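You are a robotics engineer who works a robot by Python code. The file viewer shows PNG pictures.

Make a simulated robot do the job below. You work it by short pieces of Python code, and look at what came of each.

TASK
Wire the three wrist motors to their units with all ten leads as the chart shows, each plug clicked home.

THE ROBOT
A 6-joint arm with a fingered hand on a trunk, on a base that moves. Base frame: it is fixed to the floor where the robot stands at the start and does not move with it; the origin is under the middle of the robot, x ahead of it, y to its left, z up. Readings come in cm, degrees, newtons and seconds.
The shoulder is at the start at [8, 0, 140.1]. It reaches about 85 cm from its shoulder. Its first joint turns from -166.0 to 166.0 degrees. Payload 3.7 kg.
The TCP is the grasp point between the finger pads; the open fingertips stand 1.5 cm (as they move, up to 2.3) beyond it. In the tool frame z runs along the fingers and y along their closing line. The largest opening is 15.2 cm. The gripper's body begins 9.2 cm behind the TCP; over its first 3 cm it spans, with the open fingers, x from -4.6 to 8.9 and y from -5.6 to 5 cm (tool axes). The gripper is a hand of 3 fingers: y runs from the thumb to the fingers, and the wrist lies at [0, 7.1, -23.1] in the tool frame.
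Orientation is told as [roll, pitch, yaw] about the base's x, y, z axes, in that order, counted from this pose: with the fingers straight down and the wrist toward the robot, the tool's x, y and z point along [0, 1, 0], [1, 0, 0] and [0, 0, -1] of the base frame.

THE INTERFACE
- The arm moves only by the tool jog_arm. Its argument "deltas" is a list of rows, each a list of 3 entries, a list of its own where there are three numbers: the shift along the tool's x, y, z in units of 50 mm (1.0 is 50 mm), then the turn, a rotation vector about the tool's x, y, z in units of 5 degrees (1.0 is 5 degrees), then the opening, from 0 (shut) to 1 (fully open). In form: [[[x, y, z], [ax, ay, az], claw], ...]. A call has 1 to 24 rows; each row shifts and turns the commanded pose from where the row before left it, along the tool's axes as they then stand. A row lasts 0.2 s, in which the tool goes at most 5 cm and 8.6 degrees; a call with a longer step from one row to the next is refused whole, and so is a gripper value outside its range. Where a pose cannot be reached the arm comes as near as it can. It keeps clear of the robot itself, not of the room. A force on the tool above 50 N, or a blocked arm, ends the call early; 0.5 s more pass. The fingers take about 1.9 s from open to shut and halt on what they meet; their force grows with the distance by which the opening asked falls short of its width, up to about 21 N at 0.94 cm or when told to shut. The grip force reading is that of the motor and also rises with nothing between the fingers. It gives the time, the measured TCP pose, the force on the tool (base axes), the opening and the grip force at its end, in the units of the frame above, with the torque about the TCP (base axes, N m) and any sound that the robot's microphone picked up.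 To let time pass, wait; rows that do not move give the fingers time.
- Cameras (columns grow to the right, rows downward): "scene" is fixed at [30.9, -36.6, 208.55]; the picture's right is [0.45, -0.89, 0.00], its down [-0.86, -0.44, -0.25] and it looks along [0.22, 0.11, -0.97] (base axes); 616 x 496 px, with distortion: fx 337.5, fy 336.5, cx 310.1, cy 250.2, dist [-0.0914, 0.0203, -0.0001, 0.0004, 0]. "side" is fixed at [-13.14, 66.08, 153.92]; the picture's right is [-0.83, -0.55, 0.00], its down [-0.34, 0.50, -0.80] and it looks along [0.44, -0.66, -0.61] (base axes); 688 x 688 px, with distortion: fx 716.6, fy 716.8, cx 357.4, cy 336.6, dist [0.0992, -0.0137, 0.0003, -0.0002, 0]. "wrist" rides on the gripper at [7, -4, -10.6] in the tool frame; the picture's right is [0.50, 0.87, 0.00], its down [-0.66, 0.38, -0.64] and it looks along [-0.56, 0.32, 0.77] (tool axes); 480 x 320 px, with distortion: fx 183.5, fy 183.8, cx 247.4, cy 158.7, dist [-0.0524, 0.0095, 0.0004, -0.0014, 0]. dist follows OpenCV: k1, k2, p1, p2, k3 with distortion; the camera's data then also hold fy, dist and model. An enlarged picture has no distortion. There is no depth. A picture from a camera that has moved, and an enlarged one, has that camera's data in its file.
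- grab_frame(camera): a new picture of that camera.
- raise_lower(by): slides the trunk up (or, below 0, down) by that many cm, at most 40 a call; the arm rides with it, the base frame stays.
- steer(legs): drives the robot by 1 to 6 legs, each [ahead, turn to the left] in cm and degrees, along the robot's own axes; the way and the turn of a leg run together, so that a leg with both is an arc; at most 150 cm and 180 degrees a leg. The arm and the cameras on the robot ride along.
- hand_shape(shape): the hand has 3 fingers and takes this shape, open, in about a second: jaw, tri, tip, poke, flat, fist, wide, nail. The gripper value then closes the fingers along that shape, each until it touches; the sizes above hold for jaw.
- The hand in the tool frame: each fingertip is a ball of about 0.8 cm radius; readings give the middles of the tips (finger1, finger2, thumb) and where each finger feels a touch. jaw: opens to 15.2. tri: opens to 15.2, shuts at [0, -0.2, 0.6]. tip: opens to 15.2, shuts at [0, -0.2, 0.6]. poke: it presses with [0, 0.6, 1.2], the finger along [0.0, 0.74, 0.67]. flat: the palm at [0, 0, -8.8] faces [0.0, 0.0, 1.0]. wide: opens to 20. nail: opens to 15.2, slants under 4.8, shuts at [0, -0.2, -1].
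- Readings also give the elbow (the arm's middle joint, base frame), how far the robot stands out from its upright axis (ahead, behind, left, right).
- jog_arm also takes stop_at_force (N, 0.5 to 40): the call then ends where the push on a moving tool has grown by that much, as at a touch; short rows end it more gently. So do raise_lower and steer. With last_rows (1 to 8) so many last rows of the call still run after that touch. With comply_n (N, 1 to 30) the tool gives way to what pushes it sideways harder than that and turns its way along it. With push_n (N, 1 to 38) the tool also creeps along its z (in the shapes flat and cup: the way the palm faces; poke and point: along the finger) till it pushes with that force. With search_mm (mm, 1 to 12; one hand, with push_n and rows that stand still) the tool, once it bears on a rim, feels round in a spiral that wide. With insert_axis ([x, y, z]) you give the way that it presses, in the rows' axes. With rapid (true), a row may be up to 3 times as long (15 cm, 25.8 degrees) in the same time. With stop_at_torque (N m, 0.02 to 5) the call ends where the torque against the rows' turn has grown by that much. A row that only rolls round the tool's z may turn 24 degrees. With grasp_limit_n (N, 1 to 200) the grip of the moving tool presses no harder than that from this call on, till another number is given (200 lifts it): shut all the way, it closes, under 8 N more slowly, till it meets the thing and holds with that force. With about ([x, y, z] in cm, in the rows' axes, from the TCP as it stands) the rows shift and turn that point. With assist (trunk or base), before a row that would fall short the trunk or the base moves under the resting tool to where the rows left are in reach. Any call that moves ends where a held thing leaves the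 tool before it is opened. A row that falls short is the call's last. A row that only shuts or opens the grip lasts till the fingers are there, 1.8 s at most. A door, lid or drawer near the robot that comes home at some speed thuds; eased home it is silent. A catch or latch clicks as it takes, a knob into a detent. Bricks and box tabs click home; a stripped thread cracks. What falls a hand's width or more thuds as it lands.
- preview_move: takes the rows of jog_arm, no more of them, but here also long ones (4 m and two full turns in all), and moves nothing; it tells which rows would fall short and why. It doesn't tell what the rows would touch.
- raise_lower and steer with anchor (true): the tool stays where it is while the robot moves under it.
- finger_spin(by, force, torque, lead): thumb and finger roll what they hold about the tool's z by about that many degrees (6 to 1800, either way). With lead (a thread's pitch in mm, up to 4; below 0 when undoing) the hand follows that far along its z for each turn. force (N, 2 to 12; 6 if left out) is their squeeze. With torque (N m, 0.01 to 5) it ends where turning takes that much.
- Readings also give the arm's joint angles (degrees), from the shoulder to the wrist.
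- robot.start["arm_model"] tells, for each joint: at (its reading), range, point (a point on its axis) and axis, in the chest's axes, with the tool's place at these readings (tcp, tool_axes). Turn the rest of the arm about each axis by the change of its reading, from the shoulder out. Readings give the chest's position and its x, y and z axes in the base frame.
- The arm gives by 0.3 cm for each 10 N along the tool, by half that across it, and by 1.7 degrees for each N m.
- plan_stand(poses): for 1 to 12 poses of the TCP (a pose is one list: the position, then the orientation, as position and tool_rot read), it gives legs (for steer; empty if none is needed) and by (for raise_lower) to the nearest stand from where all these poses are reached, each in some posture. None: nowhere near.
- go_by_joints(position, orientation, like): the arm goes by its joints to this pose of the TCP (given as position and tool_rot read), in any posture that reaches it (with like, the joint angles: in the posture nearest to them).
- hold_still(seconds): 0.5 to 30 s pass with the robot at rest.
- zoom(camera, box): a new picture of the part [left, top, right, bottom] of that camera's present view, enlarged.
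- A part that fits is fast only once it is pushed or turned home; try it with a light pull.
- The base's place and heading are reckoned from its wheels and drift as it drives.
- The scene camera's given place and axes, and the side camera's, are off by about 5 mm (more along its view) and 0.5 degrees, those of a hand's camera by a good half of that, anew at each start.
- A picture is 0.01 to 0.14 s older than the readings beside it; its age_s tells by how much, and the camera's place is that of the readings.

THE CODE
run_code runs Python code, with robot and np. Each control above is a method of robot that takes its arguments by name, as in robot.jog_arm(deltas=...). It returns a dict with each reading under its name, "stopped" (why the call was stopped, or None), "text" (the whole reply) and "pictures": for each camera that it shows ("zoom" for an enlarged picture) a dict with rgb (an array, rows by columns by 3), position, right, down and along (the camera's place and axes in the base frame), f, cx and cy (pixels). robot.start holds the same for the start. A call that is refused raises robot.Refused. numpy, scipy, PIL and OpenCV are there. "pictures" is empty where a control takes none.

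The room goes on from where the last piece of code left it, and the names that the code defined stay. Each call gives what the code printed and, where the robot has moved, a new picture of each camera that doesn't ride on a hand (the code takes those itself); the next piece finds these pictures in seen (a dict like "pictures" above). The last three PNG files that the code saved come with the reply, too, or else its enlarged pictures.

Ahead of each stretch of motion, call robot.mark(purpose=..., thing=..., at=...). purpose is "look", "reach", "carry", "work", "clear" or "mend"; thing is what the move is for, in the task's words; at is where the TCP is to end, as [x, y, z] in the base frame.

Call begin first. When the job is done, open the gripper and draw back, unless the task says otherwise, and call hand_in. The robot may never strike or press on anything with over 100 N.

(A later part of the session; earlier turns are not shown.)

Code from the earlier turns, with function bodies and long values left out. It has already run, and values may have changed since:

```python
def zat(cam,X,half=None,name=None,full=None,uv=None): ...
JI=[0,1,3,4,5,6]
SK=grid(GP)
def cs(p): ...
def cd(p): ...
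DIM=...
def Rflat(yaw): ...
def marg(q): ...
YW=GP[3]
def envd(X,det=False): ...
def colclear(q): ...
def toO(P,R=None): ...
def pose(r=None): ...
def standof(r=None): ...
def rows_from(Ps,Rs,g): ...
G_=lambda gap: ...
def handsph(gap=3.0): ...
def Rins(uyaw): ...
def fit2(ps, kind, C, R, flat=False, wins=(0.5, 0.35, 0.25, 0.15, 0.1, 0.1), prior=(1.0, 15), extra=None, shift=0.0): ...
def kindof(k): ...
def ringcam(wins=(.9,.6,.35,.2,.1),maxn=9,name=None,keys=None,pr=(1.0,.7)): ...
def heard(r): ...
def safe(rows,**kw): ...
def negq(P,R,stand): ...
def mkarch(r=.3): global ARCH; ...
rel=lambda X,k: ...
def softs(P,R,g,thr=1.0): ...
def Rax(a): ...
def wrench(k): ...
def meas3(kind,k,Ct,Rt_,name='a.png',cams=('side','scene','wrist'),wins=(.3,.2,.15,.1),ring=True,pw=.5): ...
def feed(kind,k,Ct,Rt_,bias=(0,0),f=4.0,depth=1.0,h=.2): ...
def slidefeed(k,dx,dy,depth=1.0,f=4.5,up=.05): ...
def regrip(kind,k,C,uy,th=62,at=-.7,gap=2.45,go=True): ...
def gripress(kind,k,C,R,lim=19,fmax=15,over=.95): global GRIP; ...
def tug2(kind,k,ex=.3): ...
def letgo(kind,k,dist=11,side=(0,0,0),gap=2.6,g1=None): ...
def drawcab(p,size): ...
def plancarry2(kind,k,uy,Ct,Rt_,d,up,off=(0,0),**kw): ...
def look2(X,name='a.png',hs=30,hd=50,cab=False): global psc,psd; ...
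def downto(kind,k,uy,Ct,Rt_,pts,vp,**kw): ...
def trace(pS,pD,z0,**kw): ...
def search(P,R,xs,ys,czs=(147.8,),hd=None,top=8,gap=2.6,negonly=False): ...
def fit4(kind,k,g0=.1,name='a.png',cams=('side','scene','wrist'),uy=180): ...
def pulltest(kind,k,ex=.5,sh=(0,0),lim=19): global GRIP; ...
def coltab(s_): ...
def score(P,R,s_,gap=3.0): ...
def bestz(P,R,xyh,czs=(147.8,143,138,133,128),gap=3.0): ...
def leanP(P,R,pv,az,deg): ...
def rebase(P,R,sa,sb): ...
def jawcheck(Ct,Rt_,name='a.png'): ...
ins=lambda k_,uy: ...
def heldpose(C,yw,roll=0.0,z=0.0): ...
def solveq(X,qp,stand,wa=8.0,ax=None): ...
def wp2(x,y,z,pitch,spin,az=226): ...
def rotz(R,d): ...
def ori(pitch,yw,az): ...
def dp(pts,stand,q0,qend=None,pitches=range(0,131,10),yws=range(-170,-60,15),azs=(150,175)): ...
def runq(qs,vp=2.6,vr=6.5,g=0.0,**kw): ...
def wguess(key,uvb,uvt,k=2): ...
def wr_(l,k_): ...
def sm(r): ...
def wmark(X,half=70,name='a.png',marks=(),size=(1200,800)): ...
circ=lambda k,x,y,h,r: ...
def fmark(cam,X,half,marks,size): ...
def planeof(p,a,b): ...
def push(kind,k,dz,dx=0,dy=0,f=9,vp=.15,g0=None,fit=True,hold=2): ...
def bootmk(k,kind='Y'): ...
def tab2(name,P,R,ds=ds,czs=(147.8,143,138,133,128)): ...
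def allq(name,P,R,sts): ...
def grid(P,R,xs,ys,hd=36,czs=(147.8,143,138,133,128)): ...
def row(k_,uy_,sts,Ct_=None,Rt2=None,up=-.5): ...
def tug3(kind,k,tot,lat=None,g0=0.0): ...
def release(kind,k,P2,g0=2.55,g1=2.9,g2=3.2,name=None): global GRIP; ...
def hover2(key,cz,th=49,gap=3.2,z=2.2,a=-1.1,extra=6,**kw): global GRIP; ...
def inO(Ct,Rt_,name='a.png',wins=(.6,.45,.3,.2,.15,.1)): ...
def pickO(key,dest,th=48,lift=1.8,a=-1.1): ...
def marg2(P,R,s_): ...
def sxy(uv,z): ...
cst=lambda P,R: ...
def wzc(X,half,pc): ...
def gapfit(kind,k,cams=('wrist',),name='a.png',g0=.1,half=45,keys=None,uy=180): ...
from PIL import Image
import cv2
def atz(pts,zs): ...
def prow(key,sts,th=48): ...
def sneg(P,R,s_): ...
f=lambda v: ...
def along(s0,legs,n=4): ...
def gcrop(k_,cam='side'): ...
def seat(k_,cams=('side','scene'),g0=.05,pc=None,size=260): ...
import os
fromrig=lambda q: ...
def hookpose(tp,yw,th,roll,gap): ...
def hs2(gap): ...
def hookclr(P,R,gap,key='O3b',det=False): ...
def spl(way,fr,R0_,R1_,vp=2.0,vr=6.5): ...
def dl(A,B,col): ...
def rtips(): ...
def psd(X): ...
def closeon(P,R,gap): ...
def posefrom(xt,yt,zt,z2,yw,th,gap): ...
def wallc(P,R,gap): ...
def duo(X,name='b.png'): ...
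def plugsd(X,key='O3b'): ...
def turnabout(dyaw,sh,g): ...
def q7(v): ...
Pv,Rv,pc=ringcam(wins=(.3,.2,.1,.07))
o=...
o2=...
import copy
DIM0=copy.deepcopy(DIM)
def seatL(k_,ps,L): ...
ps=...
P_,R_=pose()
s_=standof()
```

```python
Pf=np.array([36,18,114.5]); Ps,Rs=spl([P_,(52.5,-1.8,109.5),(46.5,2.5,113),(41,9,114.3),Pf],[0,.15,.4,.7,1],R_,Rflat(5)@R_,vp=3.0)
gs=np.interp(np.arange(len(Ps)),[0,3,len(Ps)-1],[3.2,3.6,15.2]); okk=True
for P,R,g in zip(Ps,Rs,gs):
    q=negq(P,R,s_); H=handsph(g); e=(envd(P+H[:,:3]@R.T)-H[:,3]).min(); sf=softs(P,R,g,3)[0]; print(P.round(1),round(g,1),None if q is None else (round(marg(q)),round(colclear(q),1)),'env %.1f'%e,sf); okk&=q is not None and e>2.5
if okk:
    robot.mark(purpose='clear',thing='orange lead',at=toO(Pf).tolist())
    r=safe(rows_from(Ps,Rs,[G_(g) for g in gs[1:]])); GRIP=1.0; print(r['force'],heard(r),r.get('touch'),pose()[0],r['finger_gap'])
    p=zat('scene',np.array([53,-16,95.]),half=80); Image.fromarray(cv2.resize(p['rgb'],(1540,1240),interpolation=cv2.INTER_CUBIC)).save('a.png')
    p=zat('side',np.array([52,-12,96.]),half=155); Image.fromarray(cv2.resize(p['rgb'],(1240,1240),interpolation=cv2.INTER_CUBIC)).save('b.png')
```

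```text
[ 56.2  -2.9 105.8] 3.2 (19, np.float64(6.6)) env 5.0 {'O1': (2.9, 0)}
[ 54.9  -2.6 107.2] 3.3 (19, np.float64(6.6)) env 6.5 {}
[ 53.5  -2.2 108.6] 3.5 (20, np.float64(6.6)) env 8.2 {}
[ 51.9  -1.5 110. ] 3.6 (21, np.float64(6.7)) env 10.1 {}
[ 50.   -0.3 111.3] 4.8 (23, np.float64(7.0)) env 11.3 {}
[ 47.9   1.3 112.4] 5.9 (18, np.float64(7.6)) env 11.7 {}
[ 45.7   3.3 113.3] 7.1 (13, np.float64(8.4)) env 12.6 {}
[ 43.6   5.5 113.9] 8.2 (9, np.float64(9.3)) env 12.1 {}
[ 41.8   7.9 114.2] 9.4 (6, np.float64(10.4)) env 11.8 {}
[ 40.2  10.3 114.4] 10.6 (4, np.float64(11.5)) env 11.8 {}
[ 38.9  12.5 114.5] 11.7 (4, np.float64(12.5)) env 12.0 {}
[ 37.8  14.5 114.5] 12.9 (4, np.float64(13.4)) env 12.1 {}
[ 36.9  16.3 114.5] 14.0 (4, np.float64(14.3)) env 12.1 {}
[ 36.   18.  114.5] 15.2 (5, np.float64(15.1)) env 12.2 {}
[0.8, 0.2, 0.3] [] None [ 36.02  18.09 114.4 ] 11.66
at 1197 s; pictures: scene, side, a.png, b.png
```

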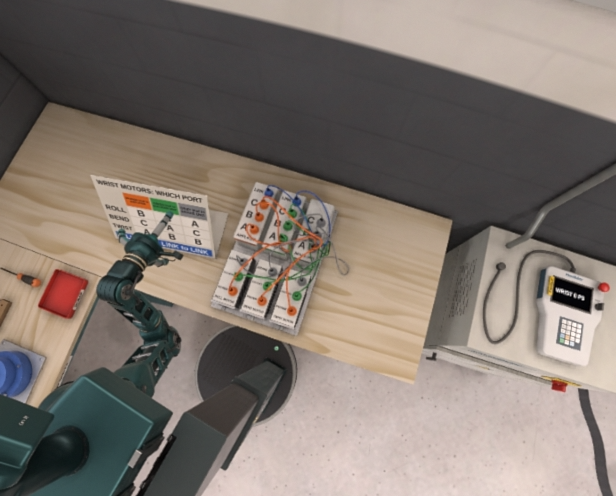

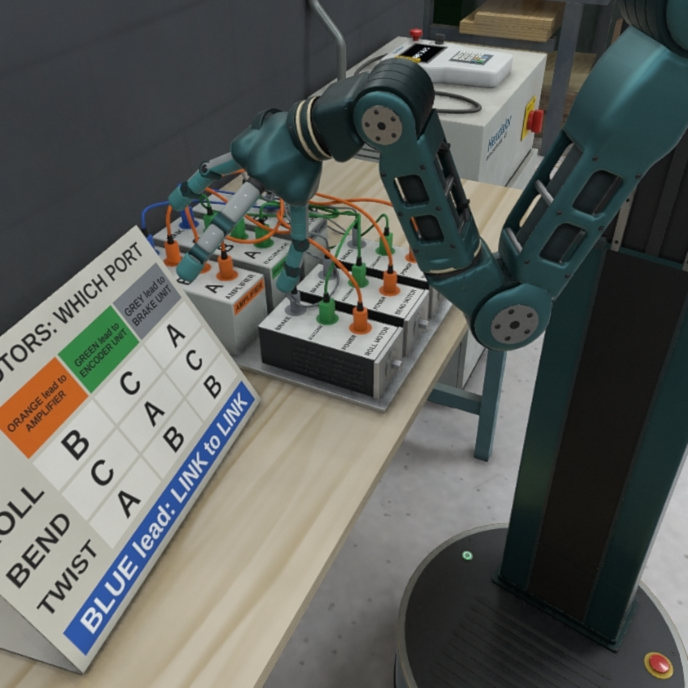

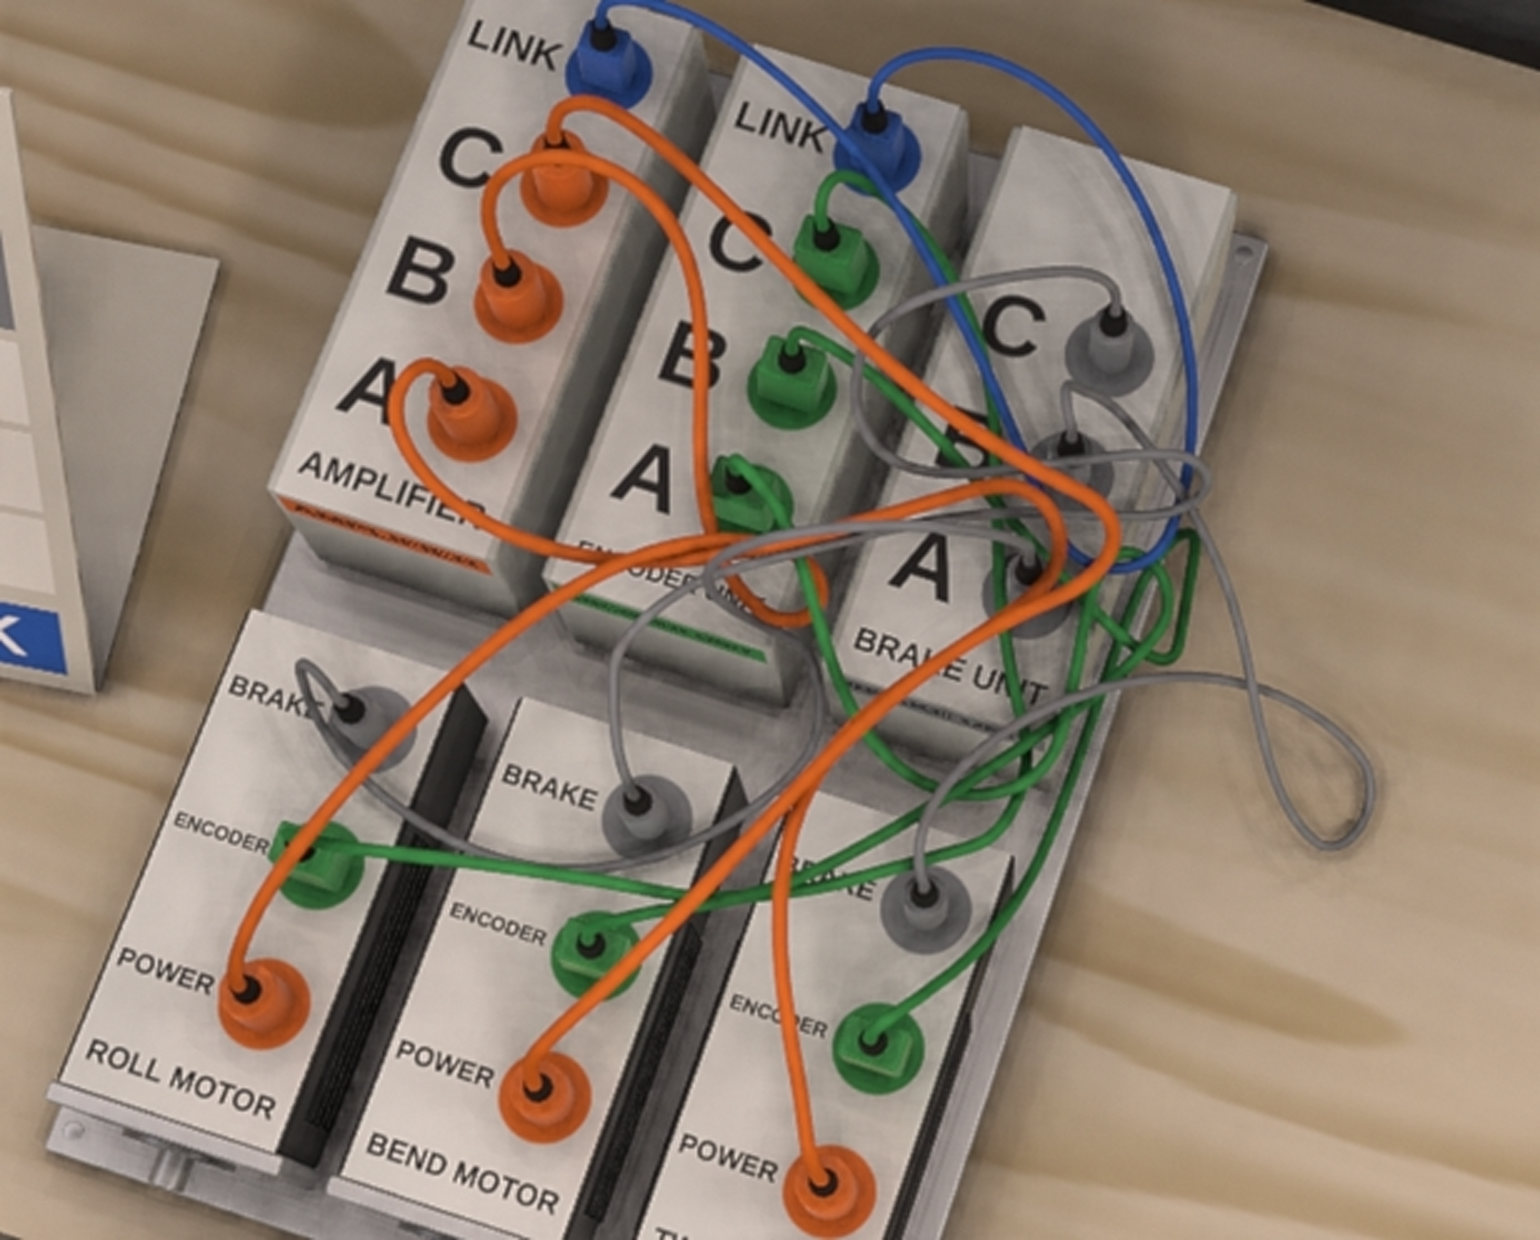

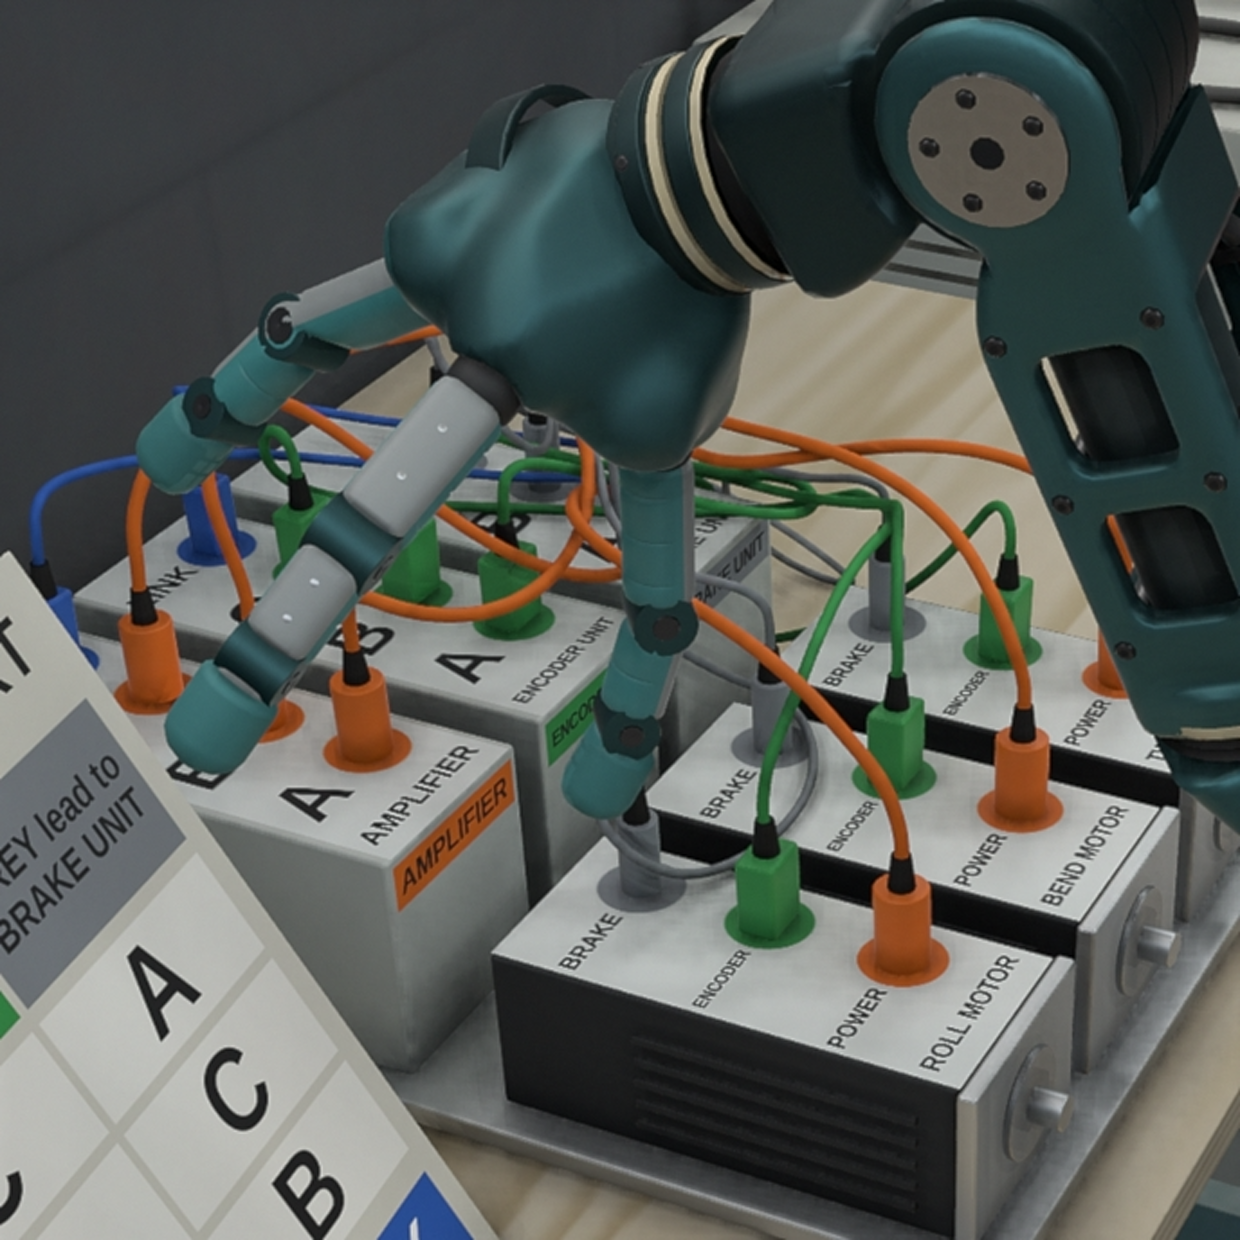

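```python
from PIL import Image
import numpy as np
a = robot.grab_frame(camera='scene')
b = robot.grab_frame(camera='side')
sc = a['pictures']['scene']['rgb']; sd = b['pictures']['side']['rgb']
s0 = robot.start['pictures']
Image.fromarray(np.hstack([s0['scene']['rgb'], sc]).astype(np.uint8)).save('final_scene_cmp.png')
Image.fromarray(np.hstack([s0['side']['rgb'], sd]).astype(np.uint8)).save('final_side_cmp.png')
print(b['text'])
```

```text
taken
at 1197 s; pictures: final_scene_cmp.png, final_side_cmp.png
```

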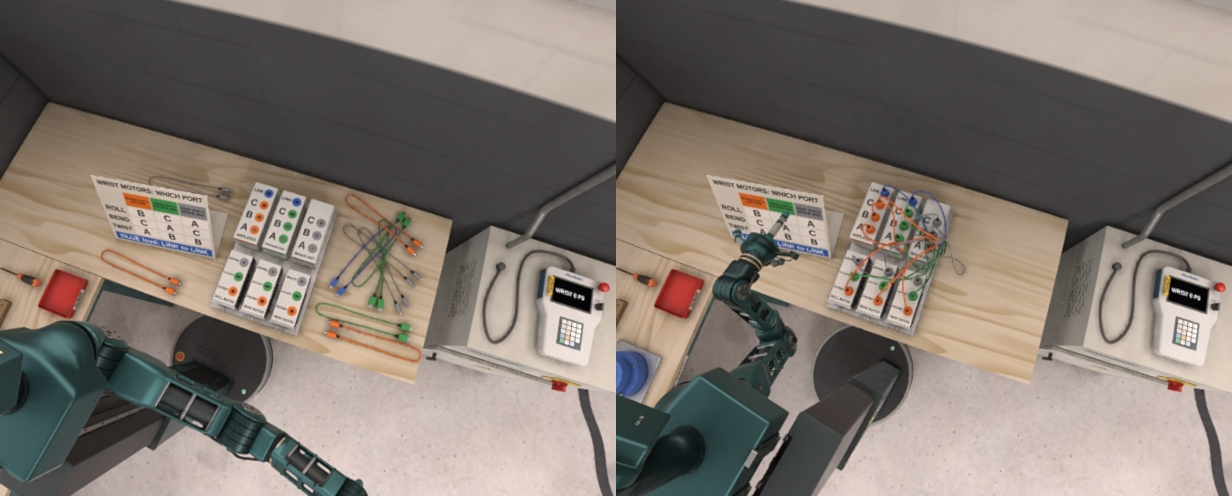

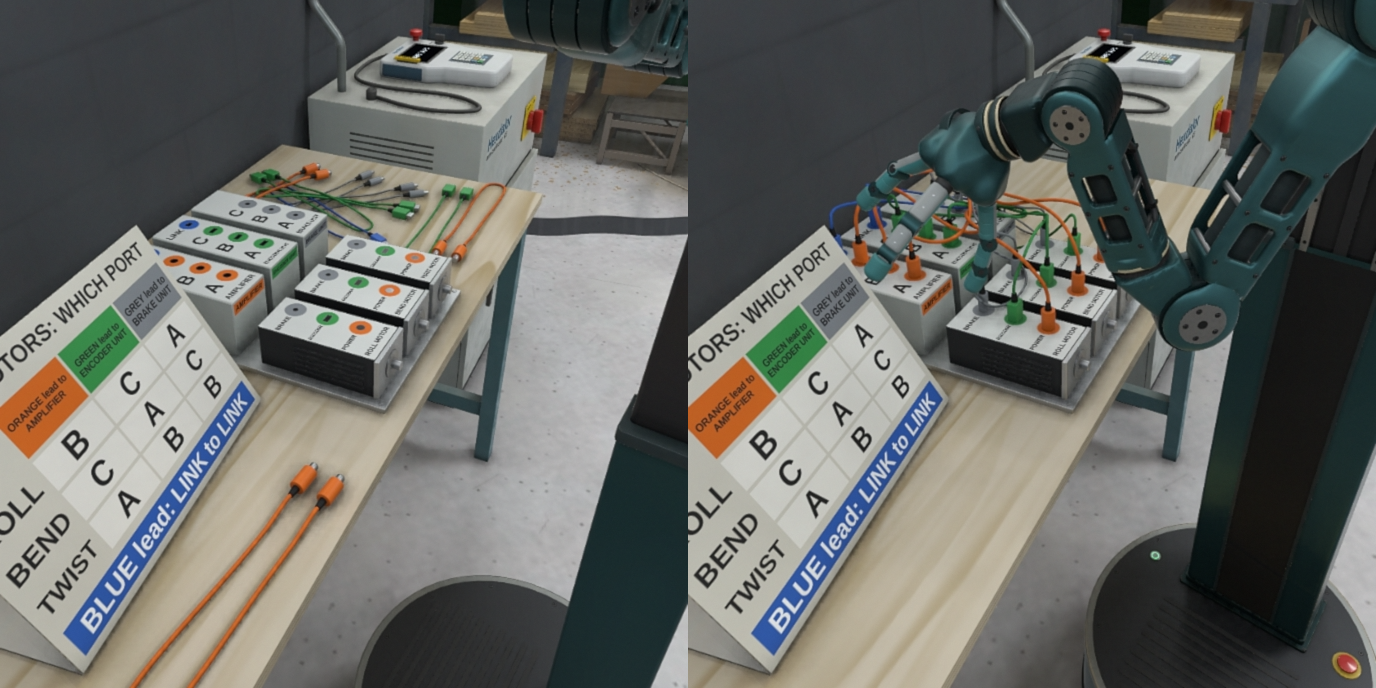

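Request:
hand_in()

```text
Handed in.
```

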